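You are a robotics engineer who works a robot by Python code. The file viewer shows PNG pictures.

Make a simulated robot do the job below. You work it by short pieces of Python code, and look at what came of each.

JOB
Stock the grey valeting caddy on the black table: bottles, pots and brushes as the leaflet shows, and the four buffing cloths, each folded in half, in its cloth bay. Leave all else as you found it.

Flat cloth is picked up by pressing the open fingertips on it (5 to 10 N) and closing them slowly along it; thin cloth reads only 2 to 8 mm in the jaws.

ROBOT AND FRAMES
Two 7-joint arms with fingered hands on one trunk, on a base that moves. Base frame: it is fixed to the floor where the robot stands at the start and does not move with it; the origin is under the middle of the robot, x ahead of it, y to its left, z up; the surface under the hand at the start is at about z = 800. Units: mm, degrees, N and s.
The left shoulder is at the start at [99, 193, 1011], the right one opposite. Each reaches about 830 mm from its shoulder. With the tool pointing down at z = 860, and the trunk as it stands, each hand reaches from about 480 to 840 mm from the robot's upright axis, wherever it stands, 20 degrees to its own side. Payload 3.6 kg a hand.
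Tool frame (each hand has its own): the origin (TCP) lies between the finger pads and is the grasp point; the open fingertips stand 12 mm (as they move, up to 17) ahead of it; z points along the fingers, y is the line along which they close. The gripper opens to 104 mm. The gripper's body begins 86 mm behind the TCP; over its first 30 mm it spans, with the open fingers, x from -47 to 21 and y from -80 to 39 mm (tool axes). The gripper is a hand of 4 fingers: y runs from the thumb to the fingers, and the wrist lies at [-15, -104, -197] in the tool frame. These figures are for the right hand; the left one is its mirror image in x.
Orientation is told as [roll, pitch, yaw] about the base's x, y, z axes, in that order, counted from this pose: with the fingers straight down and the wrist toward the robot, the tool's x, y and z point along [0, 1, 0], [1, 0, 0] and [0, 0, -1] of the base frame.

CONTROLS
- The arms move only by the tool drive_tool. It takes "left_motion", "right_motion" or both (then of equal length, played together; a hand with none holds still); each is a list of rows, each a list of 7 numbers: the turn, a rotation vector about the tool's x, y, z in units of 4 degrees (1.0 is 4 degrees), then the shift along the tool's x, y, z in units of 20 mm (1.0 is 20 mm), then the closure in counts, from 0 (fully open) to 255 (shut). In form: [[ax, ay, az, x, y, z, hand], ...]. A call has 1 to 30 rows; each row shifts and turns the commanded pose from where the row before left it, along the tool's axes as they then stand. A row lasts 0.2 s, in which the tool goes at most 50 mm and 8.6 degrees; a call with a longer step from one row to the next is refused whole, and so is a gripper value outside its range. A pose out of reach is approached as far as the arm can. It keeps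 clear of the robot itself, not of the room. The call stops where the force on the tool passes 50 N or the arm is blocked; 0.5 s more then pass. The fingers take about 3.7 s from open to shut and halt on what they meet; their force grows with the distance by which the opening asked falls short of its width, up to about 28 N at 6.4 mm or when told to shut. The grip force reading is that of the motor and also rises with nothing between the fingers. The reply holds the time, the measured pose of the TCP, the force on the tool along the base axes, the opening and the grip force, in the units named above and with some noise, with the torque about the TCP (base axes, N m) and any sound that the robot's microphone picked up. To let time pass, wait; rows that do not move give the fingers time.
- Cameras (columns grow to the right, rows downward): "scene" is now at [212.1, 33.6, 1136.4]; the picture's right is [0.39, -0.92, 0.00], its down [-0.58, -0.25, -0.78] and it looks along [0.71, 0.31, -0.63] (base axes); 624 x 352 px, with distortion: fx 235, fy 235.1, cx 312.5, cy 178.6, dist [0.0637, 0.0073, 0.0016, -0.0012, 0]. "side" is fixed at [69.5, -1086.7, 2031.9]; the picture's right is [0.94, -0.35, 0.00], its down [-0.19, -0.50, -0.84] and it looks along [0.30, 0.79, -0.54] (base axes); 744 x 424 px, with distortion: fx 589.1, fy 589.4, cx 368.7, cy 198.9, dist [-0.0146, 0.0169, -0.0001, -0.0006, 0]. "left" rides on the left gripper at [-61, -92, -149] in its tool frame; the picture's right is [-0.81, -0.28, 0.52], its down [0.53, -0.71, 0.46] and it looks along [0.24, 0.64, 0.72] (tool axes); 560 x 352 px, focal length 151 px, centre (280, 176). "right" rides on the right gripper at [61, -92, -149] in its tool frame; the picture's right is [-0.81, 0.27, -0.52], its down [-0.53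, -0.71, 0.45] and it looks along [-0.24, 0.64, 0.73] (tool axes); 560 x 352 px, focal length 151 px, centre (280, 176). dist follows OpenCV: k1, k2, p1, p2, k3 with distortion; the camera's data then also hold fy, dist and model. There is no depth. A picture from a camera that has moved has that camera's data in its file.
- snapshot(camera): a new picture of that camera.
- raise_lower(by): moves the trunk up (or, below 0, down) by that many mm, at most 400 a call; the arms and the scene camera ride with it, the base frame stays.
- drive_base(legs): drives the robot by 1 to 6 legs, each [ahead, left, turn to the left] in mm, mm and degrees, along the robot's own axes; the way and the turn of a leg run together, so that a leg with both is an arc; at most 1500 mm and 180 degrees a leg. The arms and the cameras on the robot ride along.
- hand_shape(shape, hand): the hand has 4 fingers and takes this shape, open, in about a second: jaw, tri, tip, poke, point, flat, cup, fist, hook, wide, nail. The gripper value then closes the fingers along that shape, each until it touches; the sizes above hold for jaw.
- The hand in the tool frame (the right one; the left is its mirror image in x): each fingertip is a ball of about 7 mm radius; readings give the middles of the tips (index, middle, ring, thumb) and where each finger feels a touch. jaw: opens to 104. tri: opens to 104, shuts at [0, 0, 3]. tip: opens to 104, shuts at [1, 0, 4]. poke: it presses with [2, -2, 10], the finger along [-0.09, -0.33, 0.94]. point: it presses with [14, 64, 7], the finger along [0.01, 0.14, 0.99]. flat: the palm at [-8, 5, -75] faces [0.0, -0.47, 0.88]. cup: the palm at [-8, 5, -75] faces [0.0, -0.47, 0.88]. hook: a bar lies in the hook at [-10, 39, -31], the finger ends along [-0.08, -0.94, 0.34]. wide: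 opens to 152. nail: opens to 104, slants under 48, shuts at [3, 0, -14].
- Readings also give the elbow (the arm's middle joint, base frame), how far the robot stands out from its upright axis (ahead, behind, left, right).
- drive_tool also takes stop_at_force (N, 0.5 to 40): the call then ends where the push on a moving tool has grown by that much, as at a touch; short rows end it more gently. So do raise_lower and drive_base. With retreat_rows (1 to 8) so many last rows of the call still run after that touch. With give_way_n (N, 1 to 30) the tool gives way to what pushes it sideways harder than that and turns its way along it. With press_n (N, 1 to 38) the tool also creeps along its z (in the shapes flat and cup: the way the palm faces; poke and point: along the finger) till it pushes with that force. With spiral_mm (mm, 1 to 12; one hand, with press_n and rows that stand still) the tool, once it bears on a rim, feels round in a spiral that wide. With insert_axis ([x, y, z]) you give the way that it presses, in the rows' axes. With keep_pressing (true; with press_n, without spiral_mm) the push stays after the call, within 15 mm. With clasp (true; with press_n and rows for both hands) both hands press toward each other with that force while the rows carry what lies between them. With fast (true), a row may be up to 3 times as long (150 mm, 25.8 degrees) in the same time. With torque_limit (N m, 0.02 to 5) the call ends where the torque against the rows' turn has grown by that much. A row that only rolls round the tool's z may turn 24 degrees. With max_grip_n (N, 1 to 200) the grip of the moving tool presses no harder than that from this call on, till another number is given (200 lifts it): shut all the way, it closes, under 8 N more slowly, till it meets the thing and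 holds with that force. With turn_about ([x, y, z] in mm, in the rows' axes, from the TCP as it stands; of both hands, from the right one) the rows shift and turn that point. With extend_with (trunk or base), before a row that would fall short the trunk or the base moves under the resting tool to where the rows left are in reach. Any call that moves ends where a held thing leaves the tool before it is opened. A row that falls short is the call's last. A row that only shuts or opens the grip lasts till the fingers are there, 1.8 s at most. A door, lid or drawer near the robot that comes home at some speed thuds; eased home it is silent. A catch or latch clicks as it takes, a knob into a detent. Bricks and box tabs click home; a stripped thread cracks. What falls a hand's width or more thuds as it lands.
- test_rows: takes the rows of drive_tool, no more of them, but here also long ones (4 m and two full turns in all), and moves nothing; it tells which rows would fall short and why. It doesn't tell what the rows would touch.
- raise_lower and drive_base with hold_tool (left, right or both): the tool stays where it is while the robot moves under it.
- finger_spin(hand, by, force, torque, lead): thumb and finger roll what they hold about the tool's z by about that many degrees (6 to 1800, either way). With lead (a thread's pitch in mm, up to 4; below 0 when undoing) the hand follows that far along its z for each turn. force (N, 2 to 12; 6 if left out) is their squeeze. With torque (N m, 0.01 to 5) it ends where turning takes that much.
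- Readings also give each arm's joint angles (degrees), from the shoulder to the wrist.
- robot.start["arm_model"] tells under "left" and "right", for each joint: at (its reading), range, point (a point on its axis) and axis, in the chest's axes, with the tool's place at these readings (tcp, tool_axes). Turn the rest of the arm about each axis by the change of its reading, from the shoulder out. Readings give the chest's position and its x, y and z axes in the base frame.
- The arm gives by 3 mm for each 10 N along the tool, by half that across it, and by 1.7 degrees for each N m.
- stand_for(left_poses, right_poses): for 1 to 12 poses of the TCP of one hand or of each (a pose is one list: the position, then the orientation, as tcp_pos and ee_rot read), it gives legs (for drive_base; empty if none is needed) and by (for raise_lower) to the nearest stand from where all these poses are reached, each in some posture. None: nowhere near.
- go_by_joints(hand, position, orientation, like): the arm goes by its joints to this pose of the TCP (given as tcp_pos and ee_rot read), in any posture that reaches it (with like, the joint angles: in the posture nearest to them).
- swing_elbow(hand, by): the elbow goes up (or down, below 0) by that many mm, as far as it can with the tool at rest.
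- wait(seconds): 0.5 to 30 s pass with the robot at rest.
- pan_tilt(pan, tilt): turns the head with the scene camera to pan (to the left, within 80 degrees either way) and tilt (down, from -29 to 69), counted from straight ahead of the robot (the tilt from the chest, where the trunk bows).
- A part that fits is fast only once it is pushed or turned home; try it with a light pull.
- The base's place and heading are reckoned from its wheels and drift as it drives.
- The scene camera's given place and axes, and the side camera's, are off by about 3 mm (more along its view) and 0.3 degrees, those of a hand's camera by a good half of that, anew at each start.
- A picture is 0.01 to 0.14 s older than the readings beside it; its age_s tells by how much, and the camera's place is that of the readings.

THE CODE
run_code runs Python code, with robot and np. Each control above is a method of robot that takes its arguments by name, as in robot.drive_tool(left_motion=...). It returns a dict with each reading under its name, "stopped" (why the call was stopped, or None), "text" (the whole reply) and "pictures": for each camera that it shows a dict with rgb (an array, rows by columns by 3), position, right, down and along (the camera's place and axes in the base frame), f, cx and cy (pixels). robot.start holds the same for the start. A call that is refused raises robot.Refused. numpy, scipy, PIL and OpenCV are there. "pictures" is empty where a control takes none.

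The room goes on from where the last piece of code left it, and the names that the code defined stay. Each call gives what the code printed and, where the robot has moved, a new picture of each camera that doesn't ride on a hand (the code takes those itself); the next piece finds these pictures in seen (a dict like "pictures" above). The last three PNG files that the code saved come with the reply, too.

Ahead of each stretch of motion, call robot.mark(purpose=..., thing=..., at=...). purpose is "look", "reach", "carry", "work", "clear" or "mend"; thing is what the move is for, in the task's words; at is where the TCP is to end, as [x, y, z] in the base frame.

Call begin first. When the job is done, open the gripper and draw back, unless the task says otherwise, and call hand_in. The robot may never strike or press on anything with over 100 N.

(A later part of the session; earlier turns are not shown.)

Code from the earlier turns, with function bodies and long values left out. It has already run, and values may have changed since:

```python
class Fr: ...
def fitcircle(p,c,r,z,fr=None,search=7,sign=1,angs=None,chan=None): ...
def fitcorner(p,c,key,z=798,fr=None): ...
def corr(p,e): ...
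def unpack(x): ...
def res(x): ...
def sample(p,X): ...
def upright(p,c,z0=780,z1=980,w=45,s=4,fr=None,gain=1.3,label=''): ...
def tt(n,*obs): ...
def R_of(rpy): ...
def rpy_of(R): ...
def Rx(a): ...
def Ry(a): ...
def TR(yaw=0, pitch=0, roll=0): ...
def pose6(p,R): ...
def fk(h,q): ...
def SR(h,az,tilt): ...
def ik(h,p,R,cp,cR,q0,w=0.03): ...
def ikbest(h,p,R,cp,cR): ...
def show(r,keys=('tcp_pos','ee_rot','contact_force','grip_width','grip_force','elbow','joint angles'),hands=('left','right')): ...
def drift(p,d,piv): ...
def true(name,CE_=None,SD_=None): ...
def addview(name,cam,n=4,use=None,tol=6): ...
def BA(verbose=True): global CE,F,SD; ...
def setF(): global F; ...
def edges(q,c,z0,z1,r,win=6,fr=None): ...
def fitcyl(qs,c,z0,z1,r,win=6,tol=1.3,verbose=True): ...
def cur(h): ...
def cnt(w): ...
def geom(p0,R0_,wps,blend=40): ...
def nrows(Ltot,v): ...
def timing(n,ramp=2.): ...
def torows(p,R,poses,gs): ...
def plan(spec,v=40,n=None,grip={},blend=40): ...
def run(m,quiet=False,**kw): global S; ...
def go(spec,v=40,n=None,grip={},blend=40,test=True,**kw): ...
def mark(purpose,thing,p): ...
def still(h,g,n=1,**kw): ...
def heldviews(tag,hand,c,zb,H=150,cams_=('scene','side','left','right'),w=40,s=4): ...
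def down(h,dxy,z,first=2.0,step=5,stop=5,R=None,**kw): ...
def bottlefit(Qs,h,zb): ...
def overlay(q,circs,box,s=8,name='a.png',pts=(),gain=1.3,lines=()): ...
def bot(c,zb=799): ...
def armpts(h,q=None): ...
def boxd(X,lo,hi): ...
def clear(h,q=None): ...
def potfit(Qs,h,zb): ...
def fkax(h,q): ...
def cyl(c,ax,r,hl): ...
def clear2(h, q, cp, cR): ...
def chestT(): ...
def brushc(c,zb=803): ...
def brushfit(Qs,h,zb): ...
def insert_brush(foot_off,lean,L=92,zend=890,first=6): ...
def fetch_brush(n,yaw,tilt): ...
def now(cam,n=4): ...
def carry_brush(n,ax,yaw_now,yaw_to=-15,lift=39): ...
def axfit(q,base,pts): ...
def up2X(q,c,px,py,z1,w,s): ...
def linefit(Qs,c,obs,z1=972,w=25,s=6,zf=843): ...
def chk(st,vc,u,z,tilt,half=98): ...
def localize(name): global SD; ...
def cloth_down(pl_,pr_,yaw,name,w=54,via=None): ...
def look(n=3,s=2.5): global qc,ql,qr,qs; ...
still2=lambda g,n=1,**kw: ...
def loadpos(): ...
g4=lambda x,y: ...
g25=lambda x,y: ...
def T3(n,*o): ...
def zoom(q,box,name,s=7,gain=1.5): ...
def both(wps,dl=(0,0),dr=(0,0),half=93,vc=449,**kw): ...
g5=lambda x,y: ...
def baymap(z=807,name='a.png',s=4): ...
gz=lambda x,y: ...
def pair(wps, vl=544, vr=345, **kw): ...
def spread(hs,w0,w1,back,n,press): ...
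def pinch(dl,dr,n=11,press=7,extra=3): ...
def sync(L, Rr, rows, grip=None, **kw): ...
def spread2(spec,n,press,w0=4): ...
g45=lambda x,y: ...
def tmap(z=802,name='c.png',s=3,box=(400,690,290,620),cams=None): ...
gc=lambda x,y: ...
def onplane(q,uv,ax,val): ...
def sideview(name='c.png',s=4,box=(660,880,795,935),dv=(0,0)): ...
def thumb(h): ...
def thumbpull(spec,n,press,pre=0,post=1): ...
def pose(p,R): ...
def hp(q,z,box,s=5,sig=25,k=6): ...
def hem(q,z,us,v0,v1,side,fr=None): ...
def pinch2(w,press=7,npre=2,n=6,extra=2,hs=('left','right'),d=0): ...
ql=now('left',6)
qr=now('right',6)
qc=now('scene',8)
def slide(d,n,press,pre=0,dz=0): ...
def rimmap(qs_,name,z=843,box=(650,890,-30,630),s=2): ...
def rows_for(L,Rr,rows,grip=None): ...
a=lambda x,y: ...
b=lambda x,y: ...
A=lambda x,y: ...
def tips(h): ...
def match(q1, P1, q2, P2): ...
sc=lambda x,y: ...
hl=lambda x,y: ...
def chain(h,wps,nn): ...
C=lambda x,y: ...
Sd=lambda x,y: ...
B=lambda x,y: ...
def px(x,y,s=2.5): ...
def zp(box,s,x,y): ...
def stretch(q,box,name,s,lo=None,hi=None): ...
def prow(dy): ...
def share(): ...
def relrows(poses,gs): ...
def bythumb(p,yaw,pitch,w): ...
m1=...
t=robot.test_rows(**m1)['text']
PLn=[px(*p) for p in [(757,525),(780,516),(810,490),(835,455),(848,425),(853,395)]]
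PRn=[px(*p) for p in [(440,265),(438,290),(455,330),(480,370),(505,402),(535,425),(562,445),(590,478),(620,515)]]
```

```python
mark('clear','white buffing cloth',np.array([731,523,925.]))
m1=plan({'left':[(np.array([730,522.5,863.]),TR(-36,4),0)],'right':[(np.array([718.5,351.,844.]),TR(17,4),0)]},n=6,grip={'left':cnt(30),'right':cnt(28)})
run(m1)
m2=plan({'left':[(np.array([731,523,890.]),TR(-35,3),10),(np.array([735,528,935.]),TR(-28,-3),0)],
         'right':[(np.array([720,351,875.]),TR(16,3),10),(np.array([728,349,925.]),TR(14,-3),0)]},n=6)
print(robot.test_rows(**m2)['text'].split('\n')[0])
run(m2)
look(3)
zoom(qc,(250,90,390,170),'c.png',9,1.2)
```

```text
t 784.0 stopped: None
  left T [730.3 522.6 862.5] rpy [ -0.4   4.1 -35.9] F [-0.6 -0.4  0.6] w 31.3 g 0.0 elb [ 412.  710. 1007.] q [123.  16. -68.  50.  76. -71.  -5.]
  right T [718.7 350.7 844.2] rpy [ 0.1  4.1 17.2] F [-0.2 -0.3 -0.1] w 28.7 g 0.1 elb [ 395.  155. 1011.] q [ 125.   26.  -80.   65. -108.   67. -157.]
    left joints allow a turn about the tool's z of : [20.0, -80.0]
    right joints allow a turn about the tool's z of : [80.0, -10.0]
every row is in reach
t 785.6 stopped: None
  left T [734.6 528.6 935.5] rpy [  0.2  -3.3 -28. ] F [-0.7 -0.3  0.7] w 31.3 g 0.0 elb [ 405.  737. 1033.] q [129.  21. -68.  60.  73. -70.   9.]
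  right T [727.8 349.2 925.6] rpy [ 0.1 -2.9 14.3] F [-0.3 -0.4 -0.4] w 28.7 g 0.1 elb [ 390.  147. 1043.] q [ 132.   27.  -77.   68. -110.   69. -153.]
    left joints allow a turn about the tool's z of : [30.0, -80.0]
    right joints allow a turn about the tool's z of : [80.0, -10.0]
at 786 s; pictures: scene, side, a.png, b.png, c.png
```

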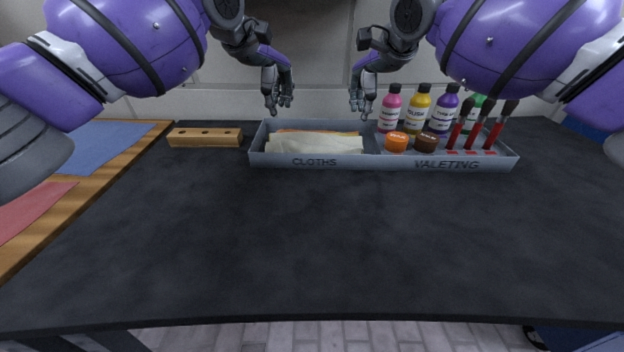

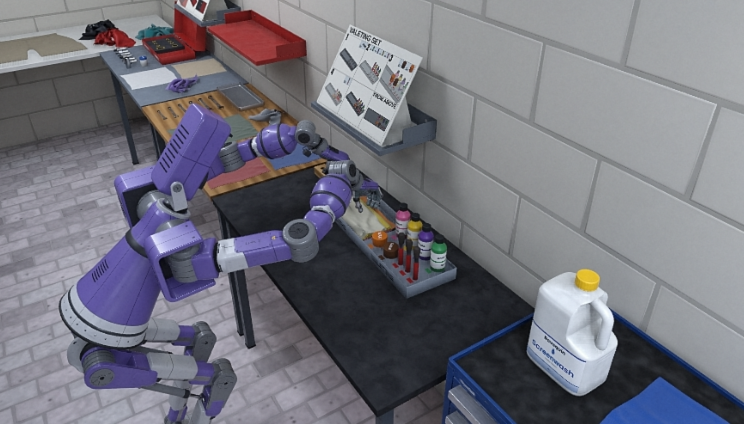

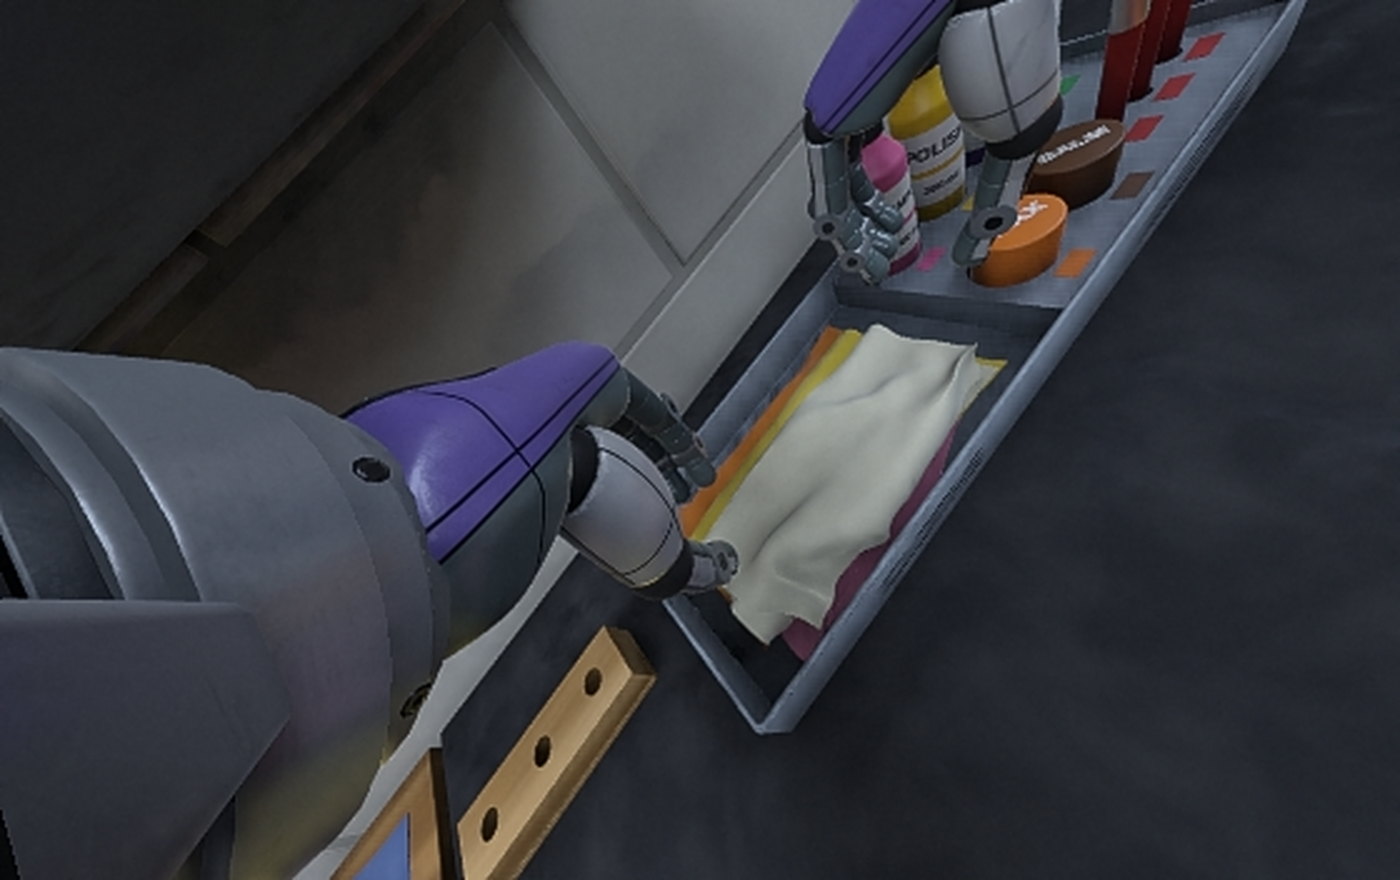

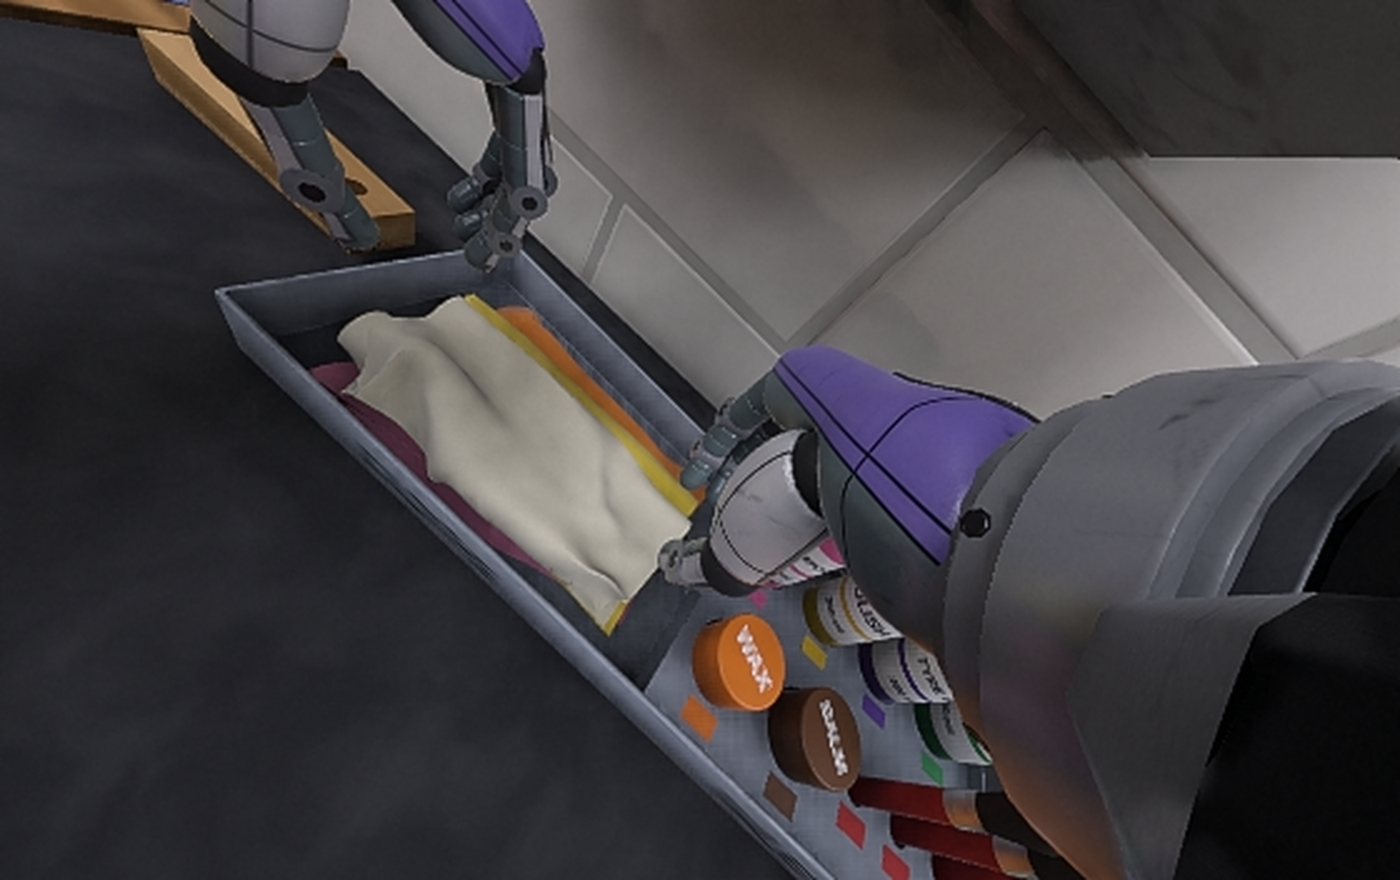

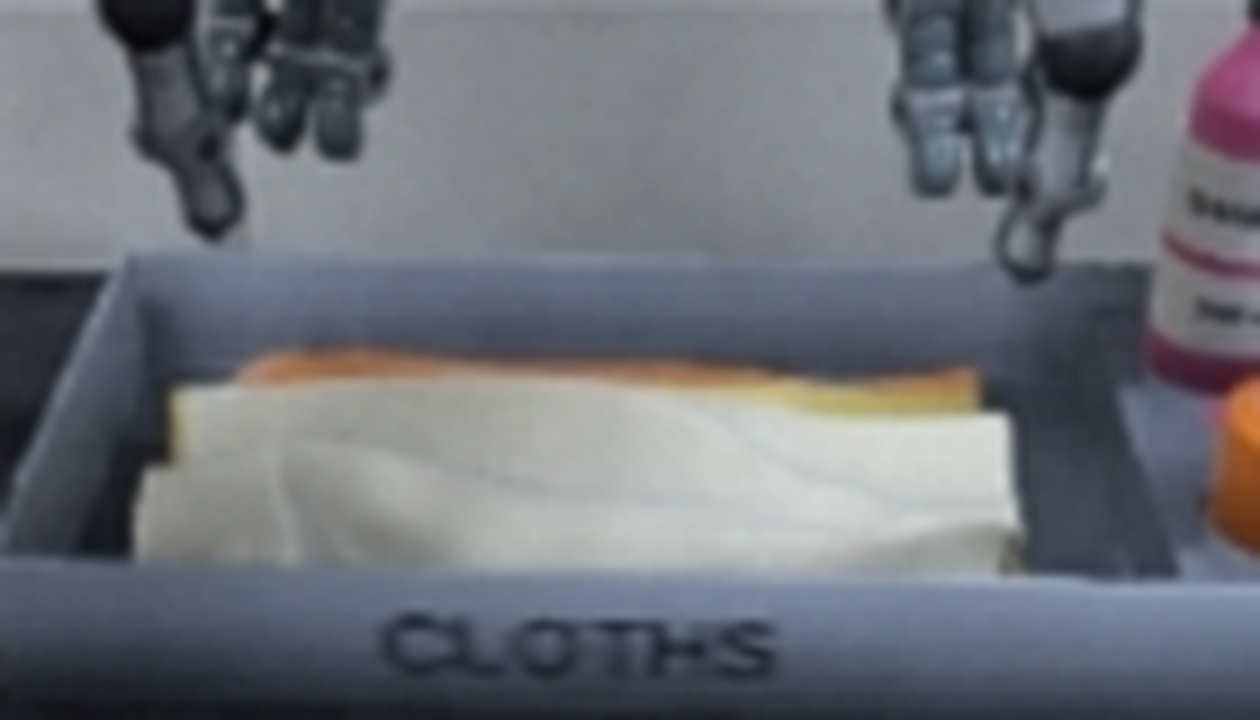

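```python
zoom(ql,(265,190,385,280),'a.png',10,1.5)
zoom(qr,(110,105,220,205),'b.png',10,1.6)
zoom(qr,(200,185,290,265),'c.png',11,1.5)
print('TLtop');T3('TL',(ql,px(820,628)),(qr,px(342,391)))
T3('BL',(ql,px(766,643)),(qr,px(337,336)))
T3('BR',(ql,px(1000,366)),(qr,px(605,629)))
T3('foldR',(ql,px(873,325)),(qr,px(690,522)))
```

```text
TLtop
TL [701.4 545.5 813.5] [array([0.2, 0.1]), array([ 0.2, -0.1])]
BL [719.9 574.2 823.8] [array([0.1, 0.1]), array([ 0.2, -0.1])]
BR [700.2 326.7 808. ] [array([0.3, 0.1]), array([ 0.2, -0.2])]
foldR [793.9 323.8 827.7] [array([0., 0.]), array([ 0., -0.])]
at 786 s; pictures: a.png, b.png, c.png
```

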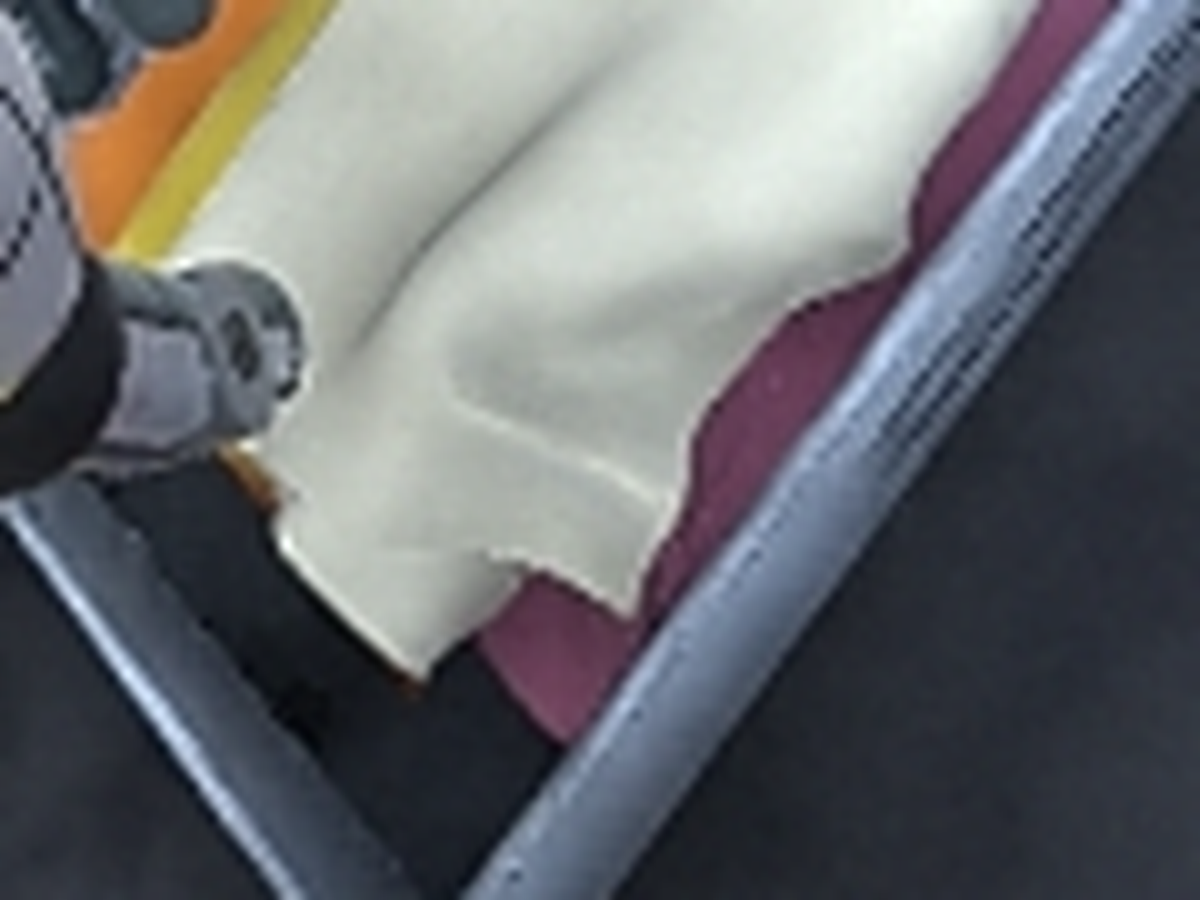

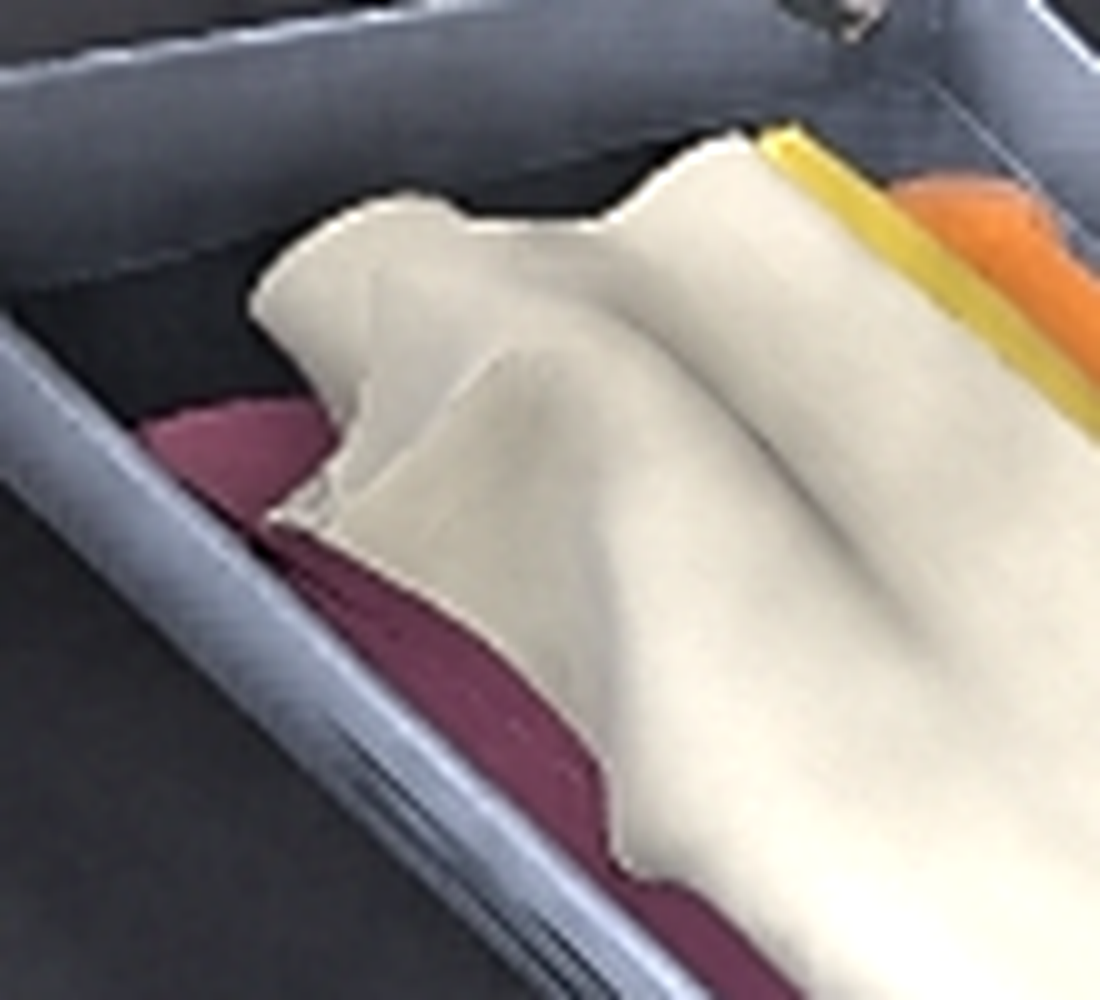

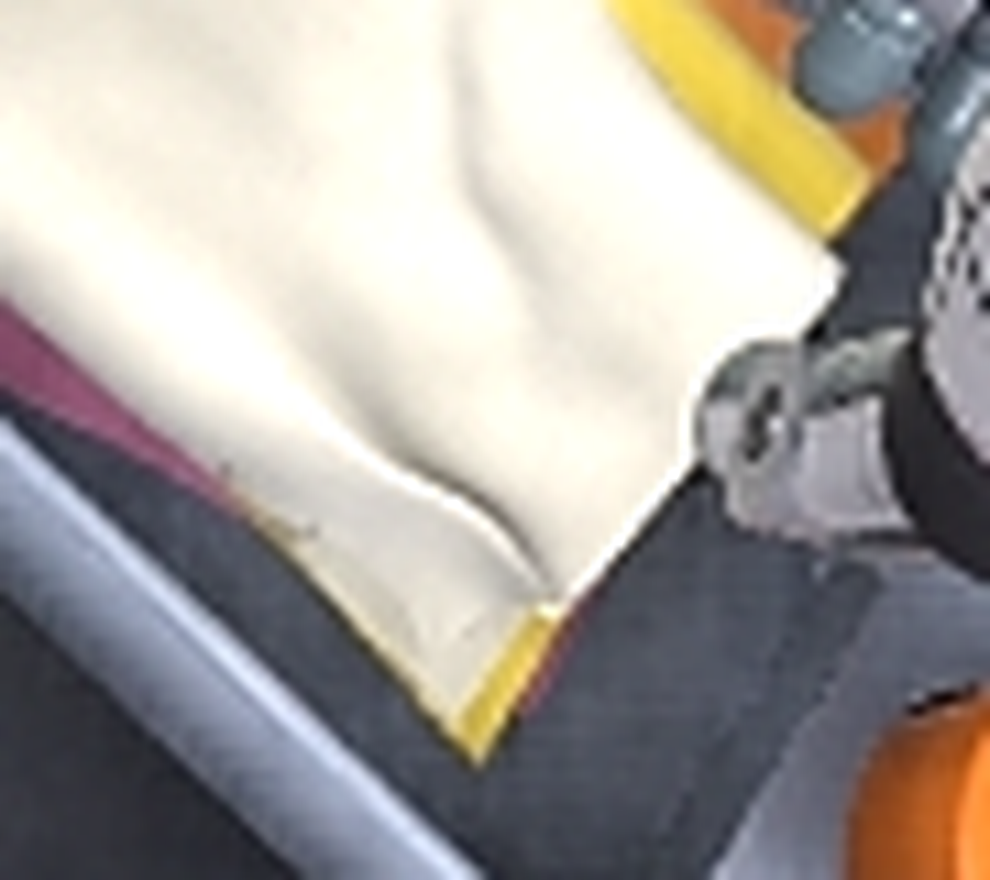

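```python
A=lambda P:[zp((265,190),10,*p) for p in P]
B=lambda P:[zp((110,105),10,*p) for p in P]
print('ridge');match(ql,A([(450,385),(480,415),(520,440),(560,455),(600,470),(660,505)]),qr,B([(560,320),(510,350),(440,410),(380,470),(330,515),(310,530)]))
print('side hem');match(ql,A([(390,550),(440,550),(490,555),(540,570),(590,592),(630,612)]),qr,B([(385,230),(378,265),(368,380),(335,455),(268,518),(260,525)]))
print('top hem');match(ql,A([(660,540),(690,480),(695,430),(750,360),(790,315),(870,275),(905,250),(915,185),(970,110)]),qr,B([(268,518),(330,535),(420,590),(490,645),(590,745),(605,790),(615,860),(680,880),(800,990)]))
print('bottom layer side hem');match(ql,A([(280,540),(320,580),(370,630),(420,680)]),qr,B([(470,220),(420,195),(370,200),(300,245),(250,300),(255,325)]))
print('bottom layer near hem');match(ql,A([(440,660),(480,625),(520,585)]),qr,B([(250,300),(280,345),(310,390),(335,440)]))
baymap(825,'a.png')
```

```text
ridge
0.0 (np.float64(730.0), np.float64(534.0), np.float64(849.0))
0.0 (np.float64(726.0), np.float64(535.0), np.float64(845.0))
0.1 (np.float64(720.0), np.float64(534.0), np.float64(842.0))
0.2 (np.float64(714.0), np.float64(532.0), np.float64(840.0))
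0.1 (np.float64(708.0), np.float64(530.0), np.float64(839.0))
0.0 (np.float64(700.0), np.float64(529.0), np.float64(835.0))
side hem
0.2 (np.float64(729.0), np.float64(561.0), np.float64(837.0))
0.24 (np.float64(725.0), np.float64(556.0), np.float64(832.0))
0.2 (np.float64(720.0), np.float64(552.0), np.float64(825.0))
0.1 (np.float64(715.0), np.float64(549.0), np.float64(820.0))
0.0 (np.float64(708.0), np.float64(547.0), np.float64(816.0))
0.1 (np.float64(702.0), np.float64(545.0), np.float64(814.0))
top hem
0.0 (np.float64(701.0), np.float64(533.0), np.float64(823.0))
0.0 (np.float64(700.0), np.float64(523.0), np.float64(831.0))
0.64 (np.float64(712.0), np.float64(516.0), np.float64(804.0))
0.28 (np.float64(701.0), np.float64(503.0), np.float64(833.0))
0.0 (np.float64(691.0), np.float64(497.0), np.float64(859.0))
0.0 (np.float64(675.0), np.float64(492.0), np.float64(895.0))
0.0 (np.float64(699.0), np.float64(472.0), np.float64(808.0))
0.0 (np.float64(672.0), np.float64(483.0), np.float64(906.0))
0.0 (np.float64(668.0), np.float64(476.0), np.float64(918.0))
bottom layer side hem
0.0 (np.float64(748.0), np.float64(573.0), np.float64(832.0))
0.0 (np.float64(735.0), np.float64(571.0), np.float64(839.0))
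0.0 (np.float64(726.0), np.float64(573.0), np.float64(833.0))
0.0 (np.float64(720.0), np.float64(575.0), np.float64(821.0))
bottom layer near hem
0.0 (np.float64(718.0), np.float64(570.0), np.float64(823.0))
0.0 (np.float64(717.0), np.float64(562.0), np.float64(821.0))
0.0 (np.float64(713.0), np.float64(552.0), np.float64(826.0))
at 786 s; pictures: a.png
```

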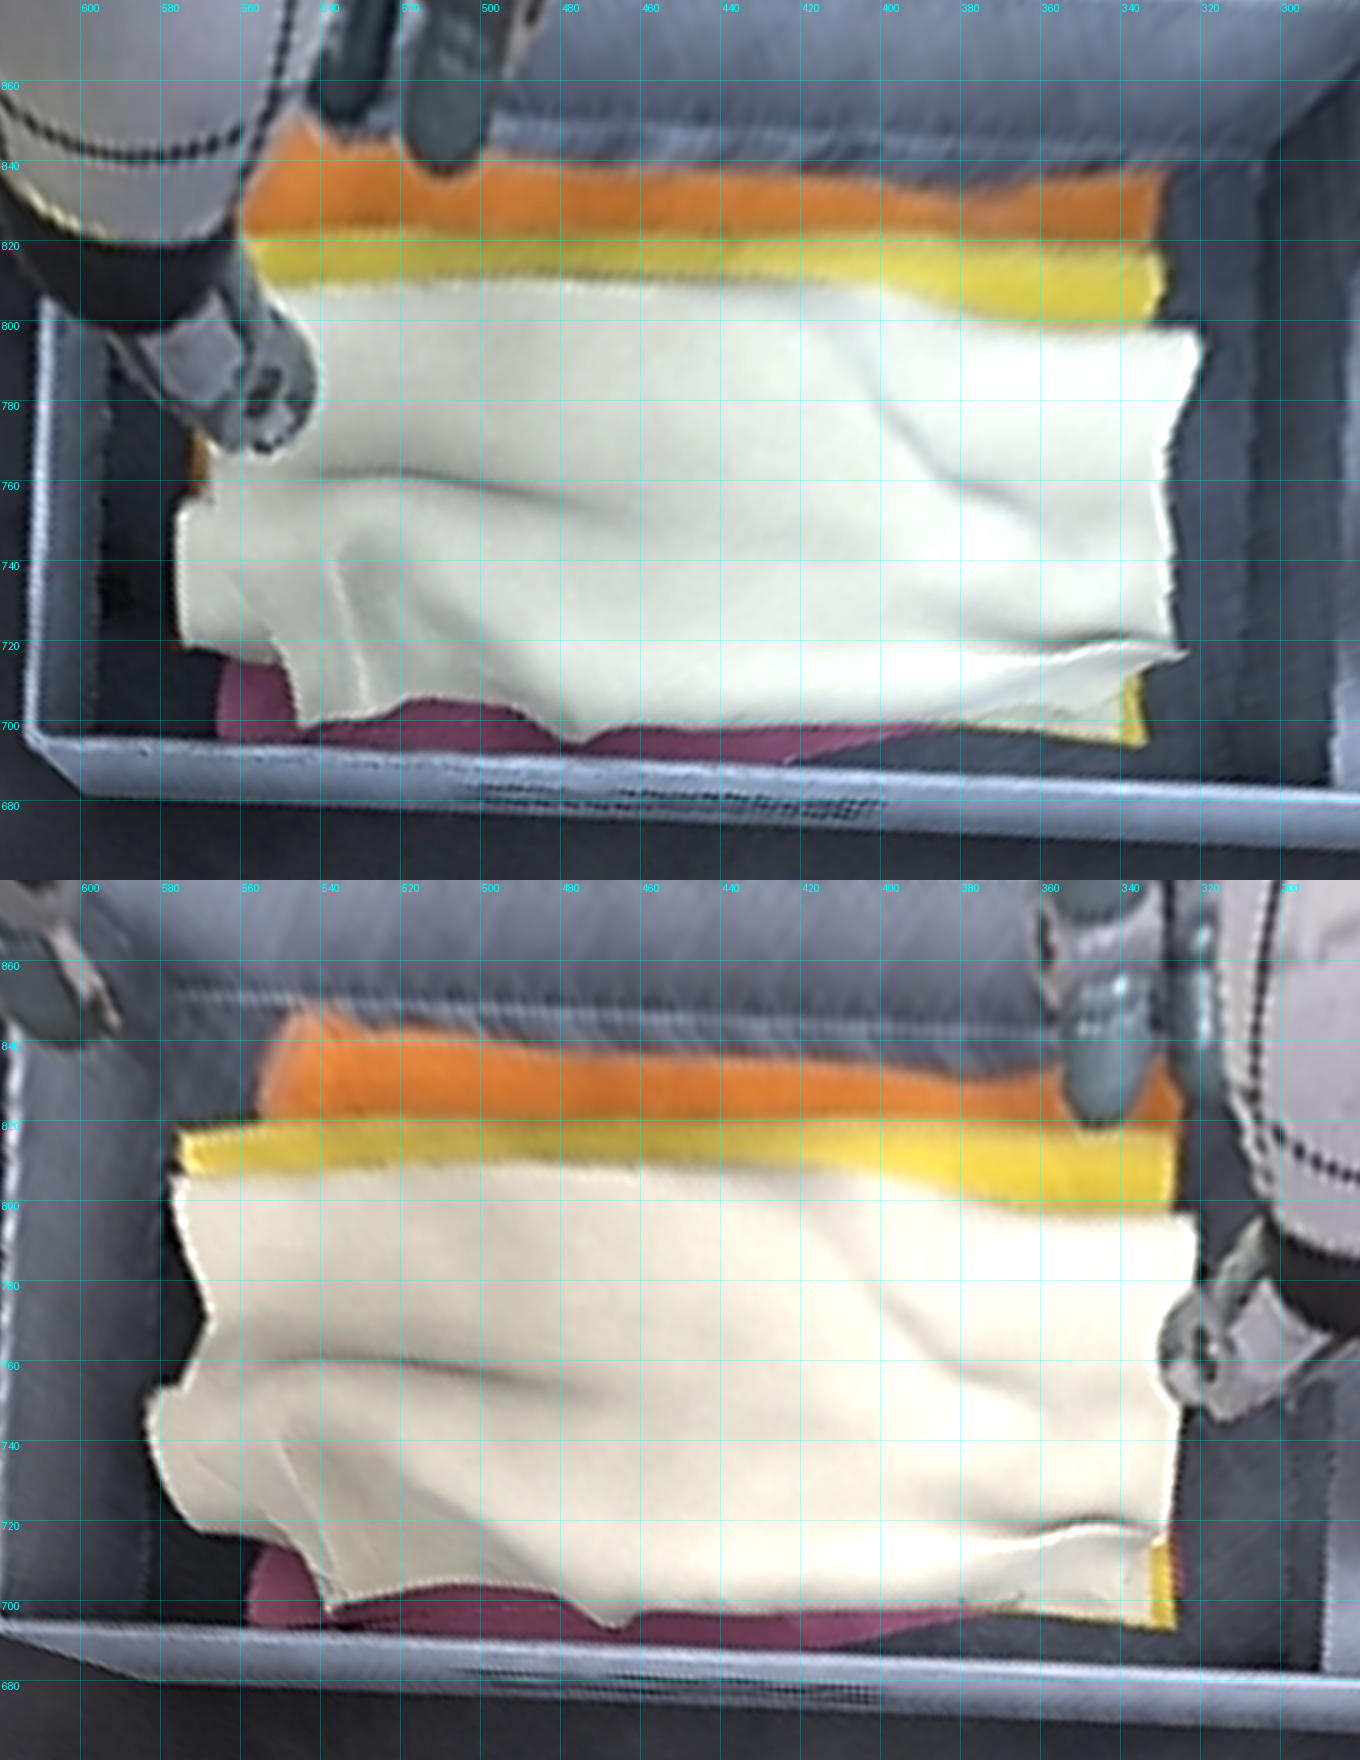

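```python
P0=np.array([712,532,834.])
def tipsat(p,R,w):
    T=np.array([[-6,7+w/2,4],[11,7+w/2,4],[27,8+w/2,0],[0,-8-w/2,3]],float);return (p+T@R.T).round(0)
for yaw in (-85,-75,-65,-55):
  for roll in (-30,-20,20,30):
    for pitch in (0,-10):
        R=TR(yaw,pitch,roll)
        if R[0,2]<0: continue
        m=plan({'left':[(P0+np.array([0,0,45.]),R,10),(P0,R,0)]},n=14)
        try: t=robot.test_rows(**m)['text'].split('\n')[0]
        except Exception as e: t=str(e)
        print(yaw,pitch,roll,R[:,2].round(2),t[:110])
print(tipsat(P0,TR(-75,0,25),24));print(tipsat(P0,TR(-75,0,-25),24))
```

```text
-85 0 20 [ 0.3  0.  -0.9] every row is in reach
-85 -10 20 [ 0.3 -0.1 -0.9] every row is in reach
-85 0 30 [ 0.5  0.  -0.9] every row is in reach
-85 -10 30 [ 0.5 -0.1 -0.8] every row is in reach
-75 0 20 [ 0.3  0.1 -0.9] every row is in reach
-75 -10 20 [ 0.4 -0.1 -0.9] every row is in reach
-75 0 30 [ 0.5  0.1 -0.9] every row is in reach
-75 -10 30 [ 0.5 -0.  -0.8] every row is in reach
-65 0 20 [ 0.3  0.1 -0.9] every row is in reach
-65 -10 20 [ 0.4 -0.  -0.9] every row is in reach
-65 0 30 [ 0.5  0.2 -0.9] every row is in reach
-65 -10 30 [ 0.5  0.1 -0.8] every row is in reach
-55 0 20 [ 0.3  0.2 -0.9] every row is in reach
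-55 -10 20 [ 0.4  0.1 -0.9] every row is in reach
-55 0 30 [ 0.4  0.3 -0.9] every row is in reach
-55 -10 30 [ 0.5  0.2 -0.8] every row is in reach
[[713. 513. 828.]
 [728. 517. 835.]
 [741. 519. 845.]
 [708. 552. 831.]]
[[710. 512. 833.]
 [725. 516. 826.]
 [741. 519. 823.]
 [706. 551. 831.]]
at 786 s; pictures: scene, side
```

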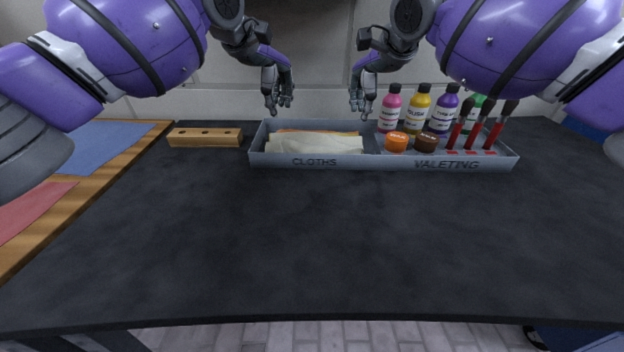

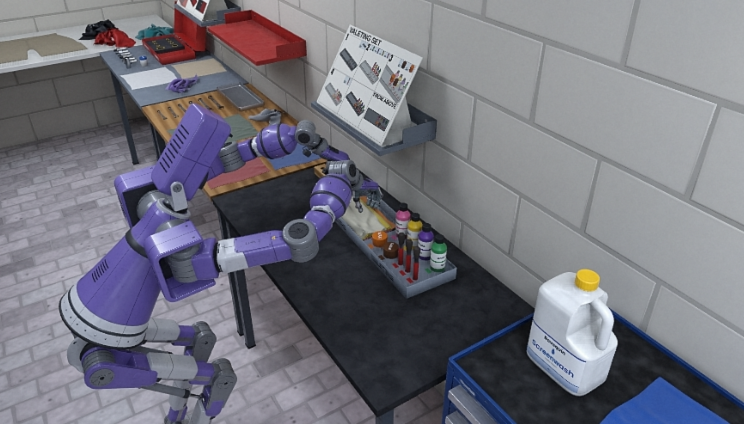

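```python
P0=np.array([711,532,835.]);Rg=TR(-80,0,22)
mark('mend','white buffing cloth',P0)
m=plan({'left':[(np.array([712,531,885.]),TR(-72,0,19),15),(P0-Rg[:,2]*22,Rg,8),(P0,Rg,0)]},n=13,grip={'left':cnt(22)})
t=robot.test_rows(**m)['text'];print(t.split('\n')[0])
if 'every row is in reach' in t:
    run(m)
    print(tips('left'))
    look(2)
    zoom(qr,(110,85,220,205),'c.png',10,1.6)
```

```text
every row is in reach
t 788.6 stopped: None
  left T [710.5 531.9 834. ] rpy [ 21.7   0.2 -80.1] F [-0.6 -0.4  0.6] w 20.3 g 0.0 elb [391. 769. 966.] q [115.  27. -65.  67.  86. -63. -53.]
    left joints allow a turn about the tool's z of : [40.0, -180.0]
[[709.1 513.8 828.8]
 [725.  516.6 834.4]
 [738.5 517.7 845. ]
 [708.2 551.2 831.2]]
at 789 s; pictures: scene, side, a.png, b.png, c.png
```

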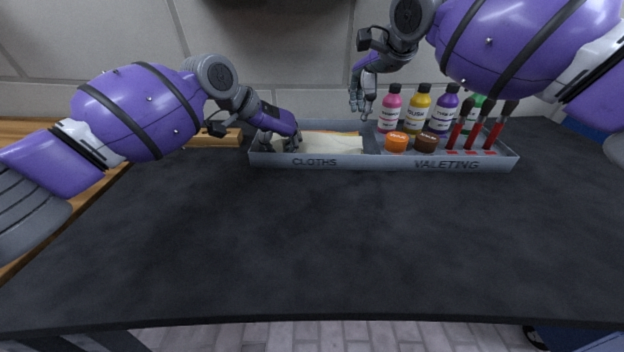

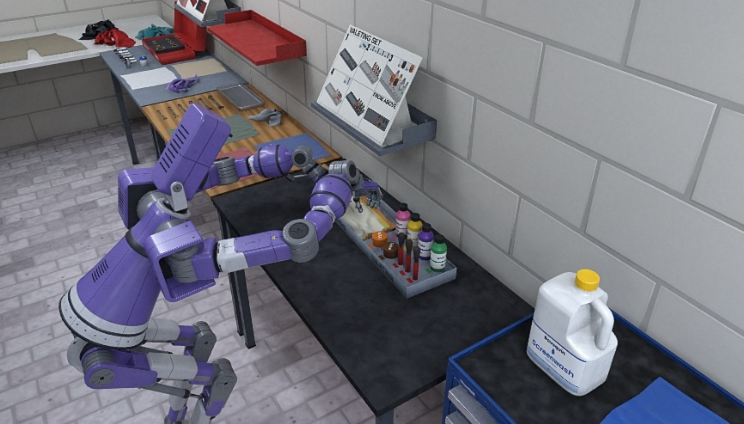

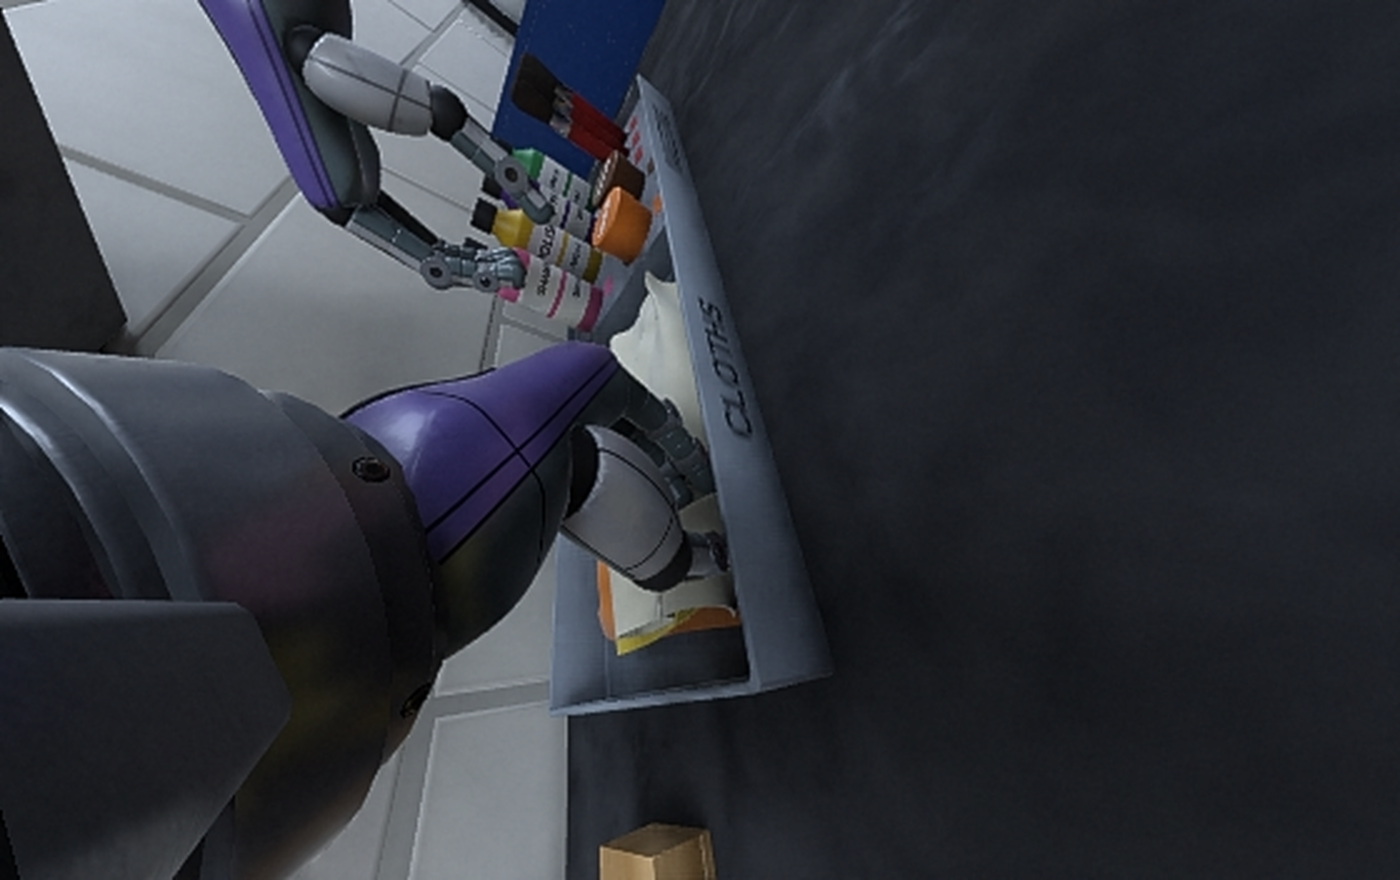

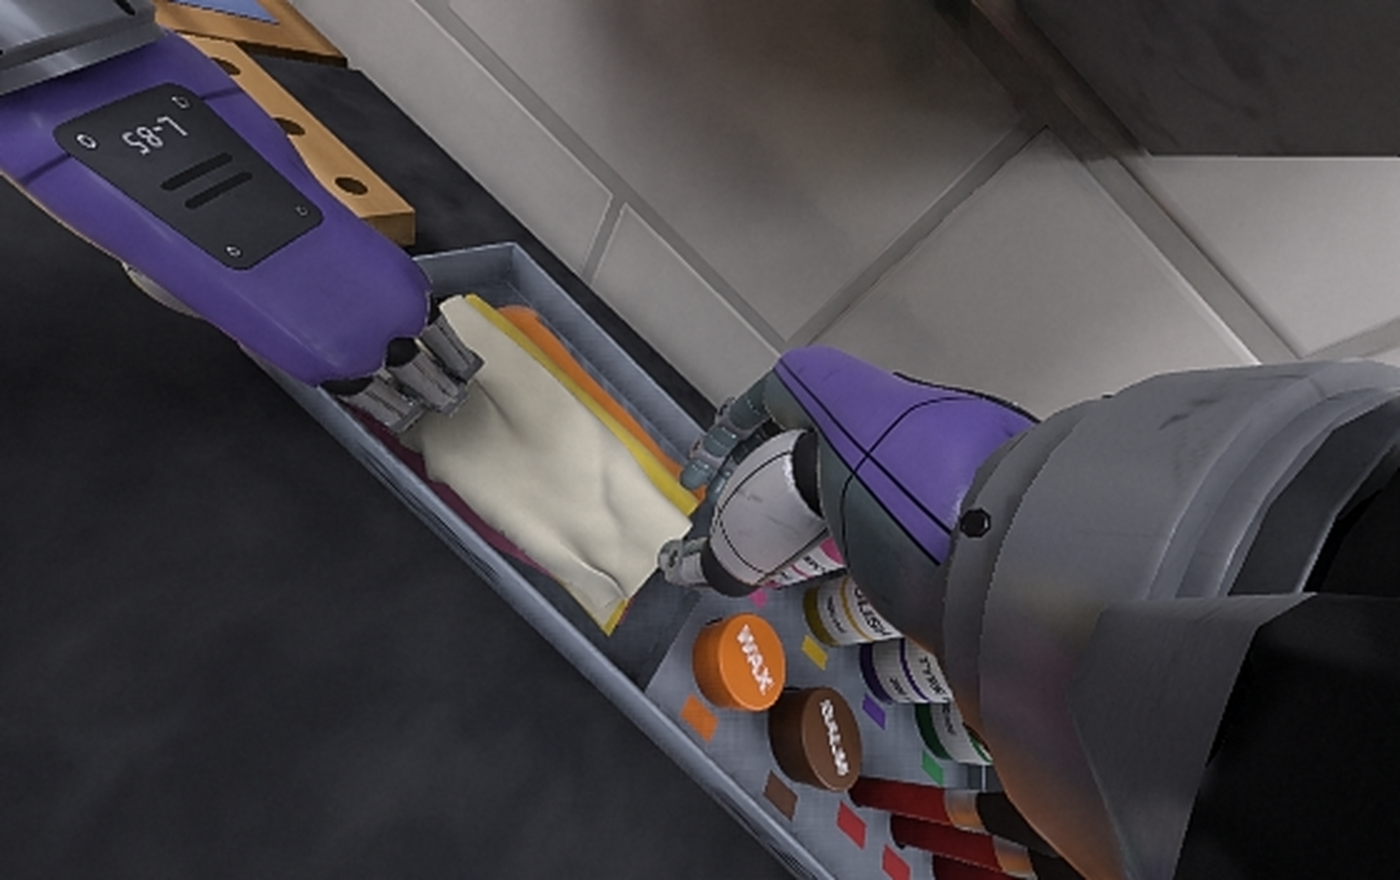

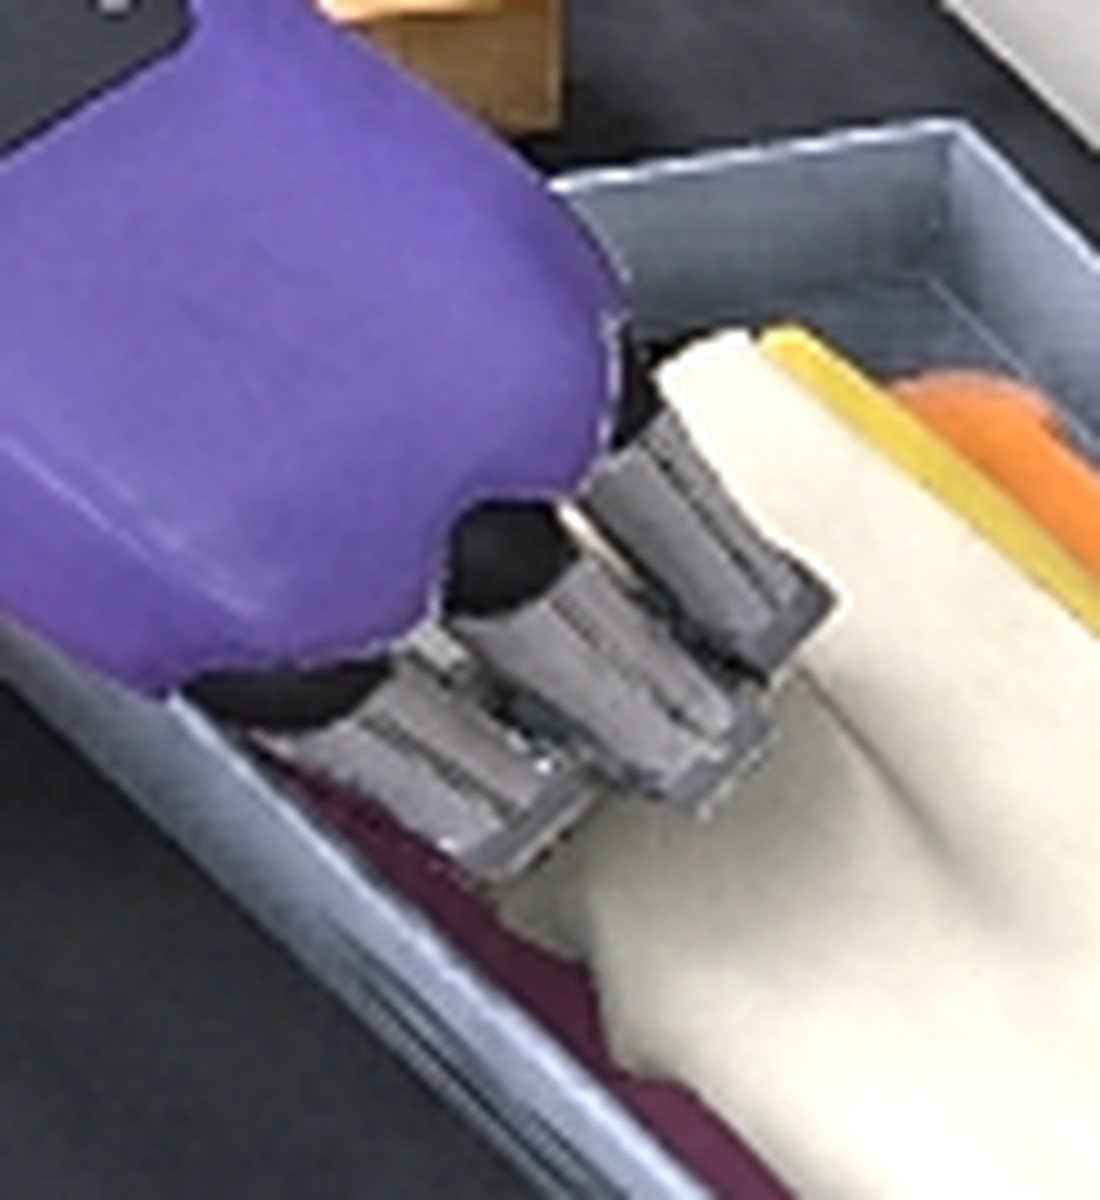

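```python
zoom(ql,(230,160,320,275),'a.png',10,2.2)
zoom(qc,(240,110,330,170),'b.png',12,1.4)
```

```text
at 789 s; pictures: a.png, b.png
```

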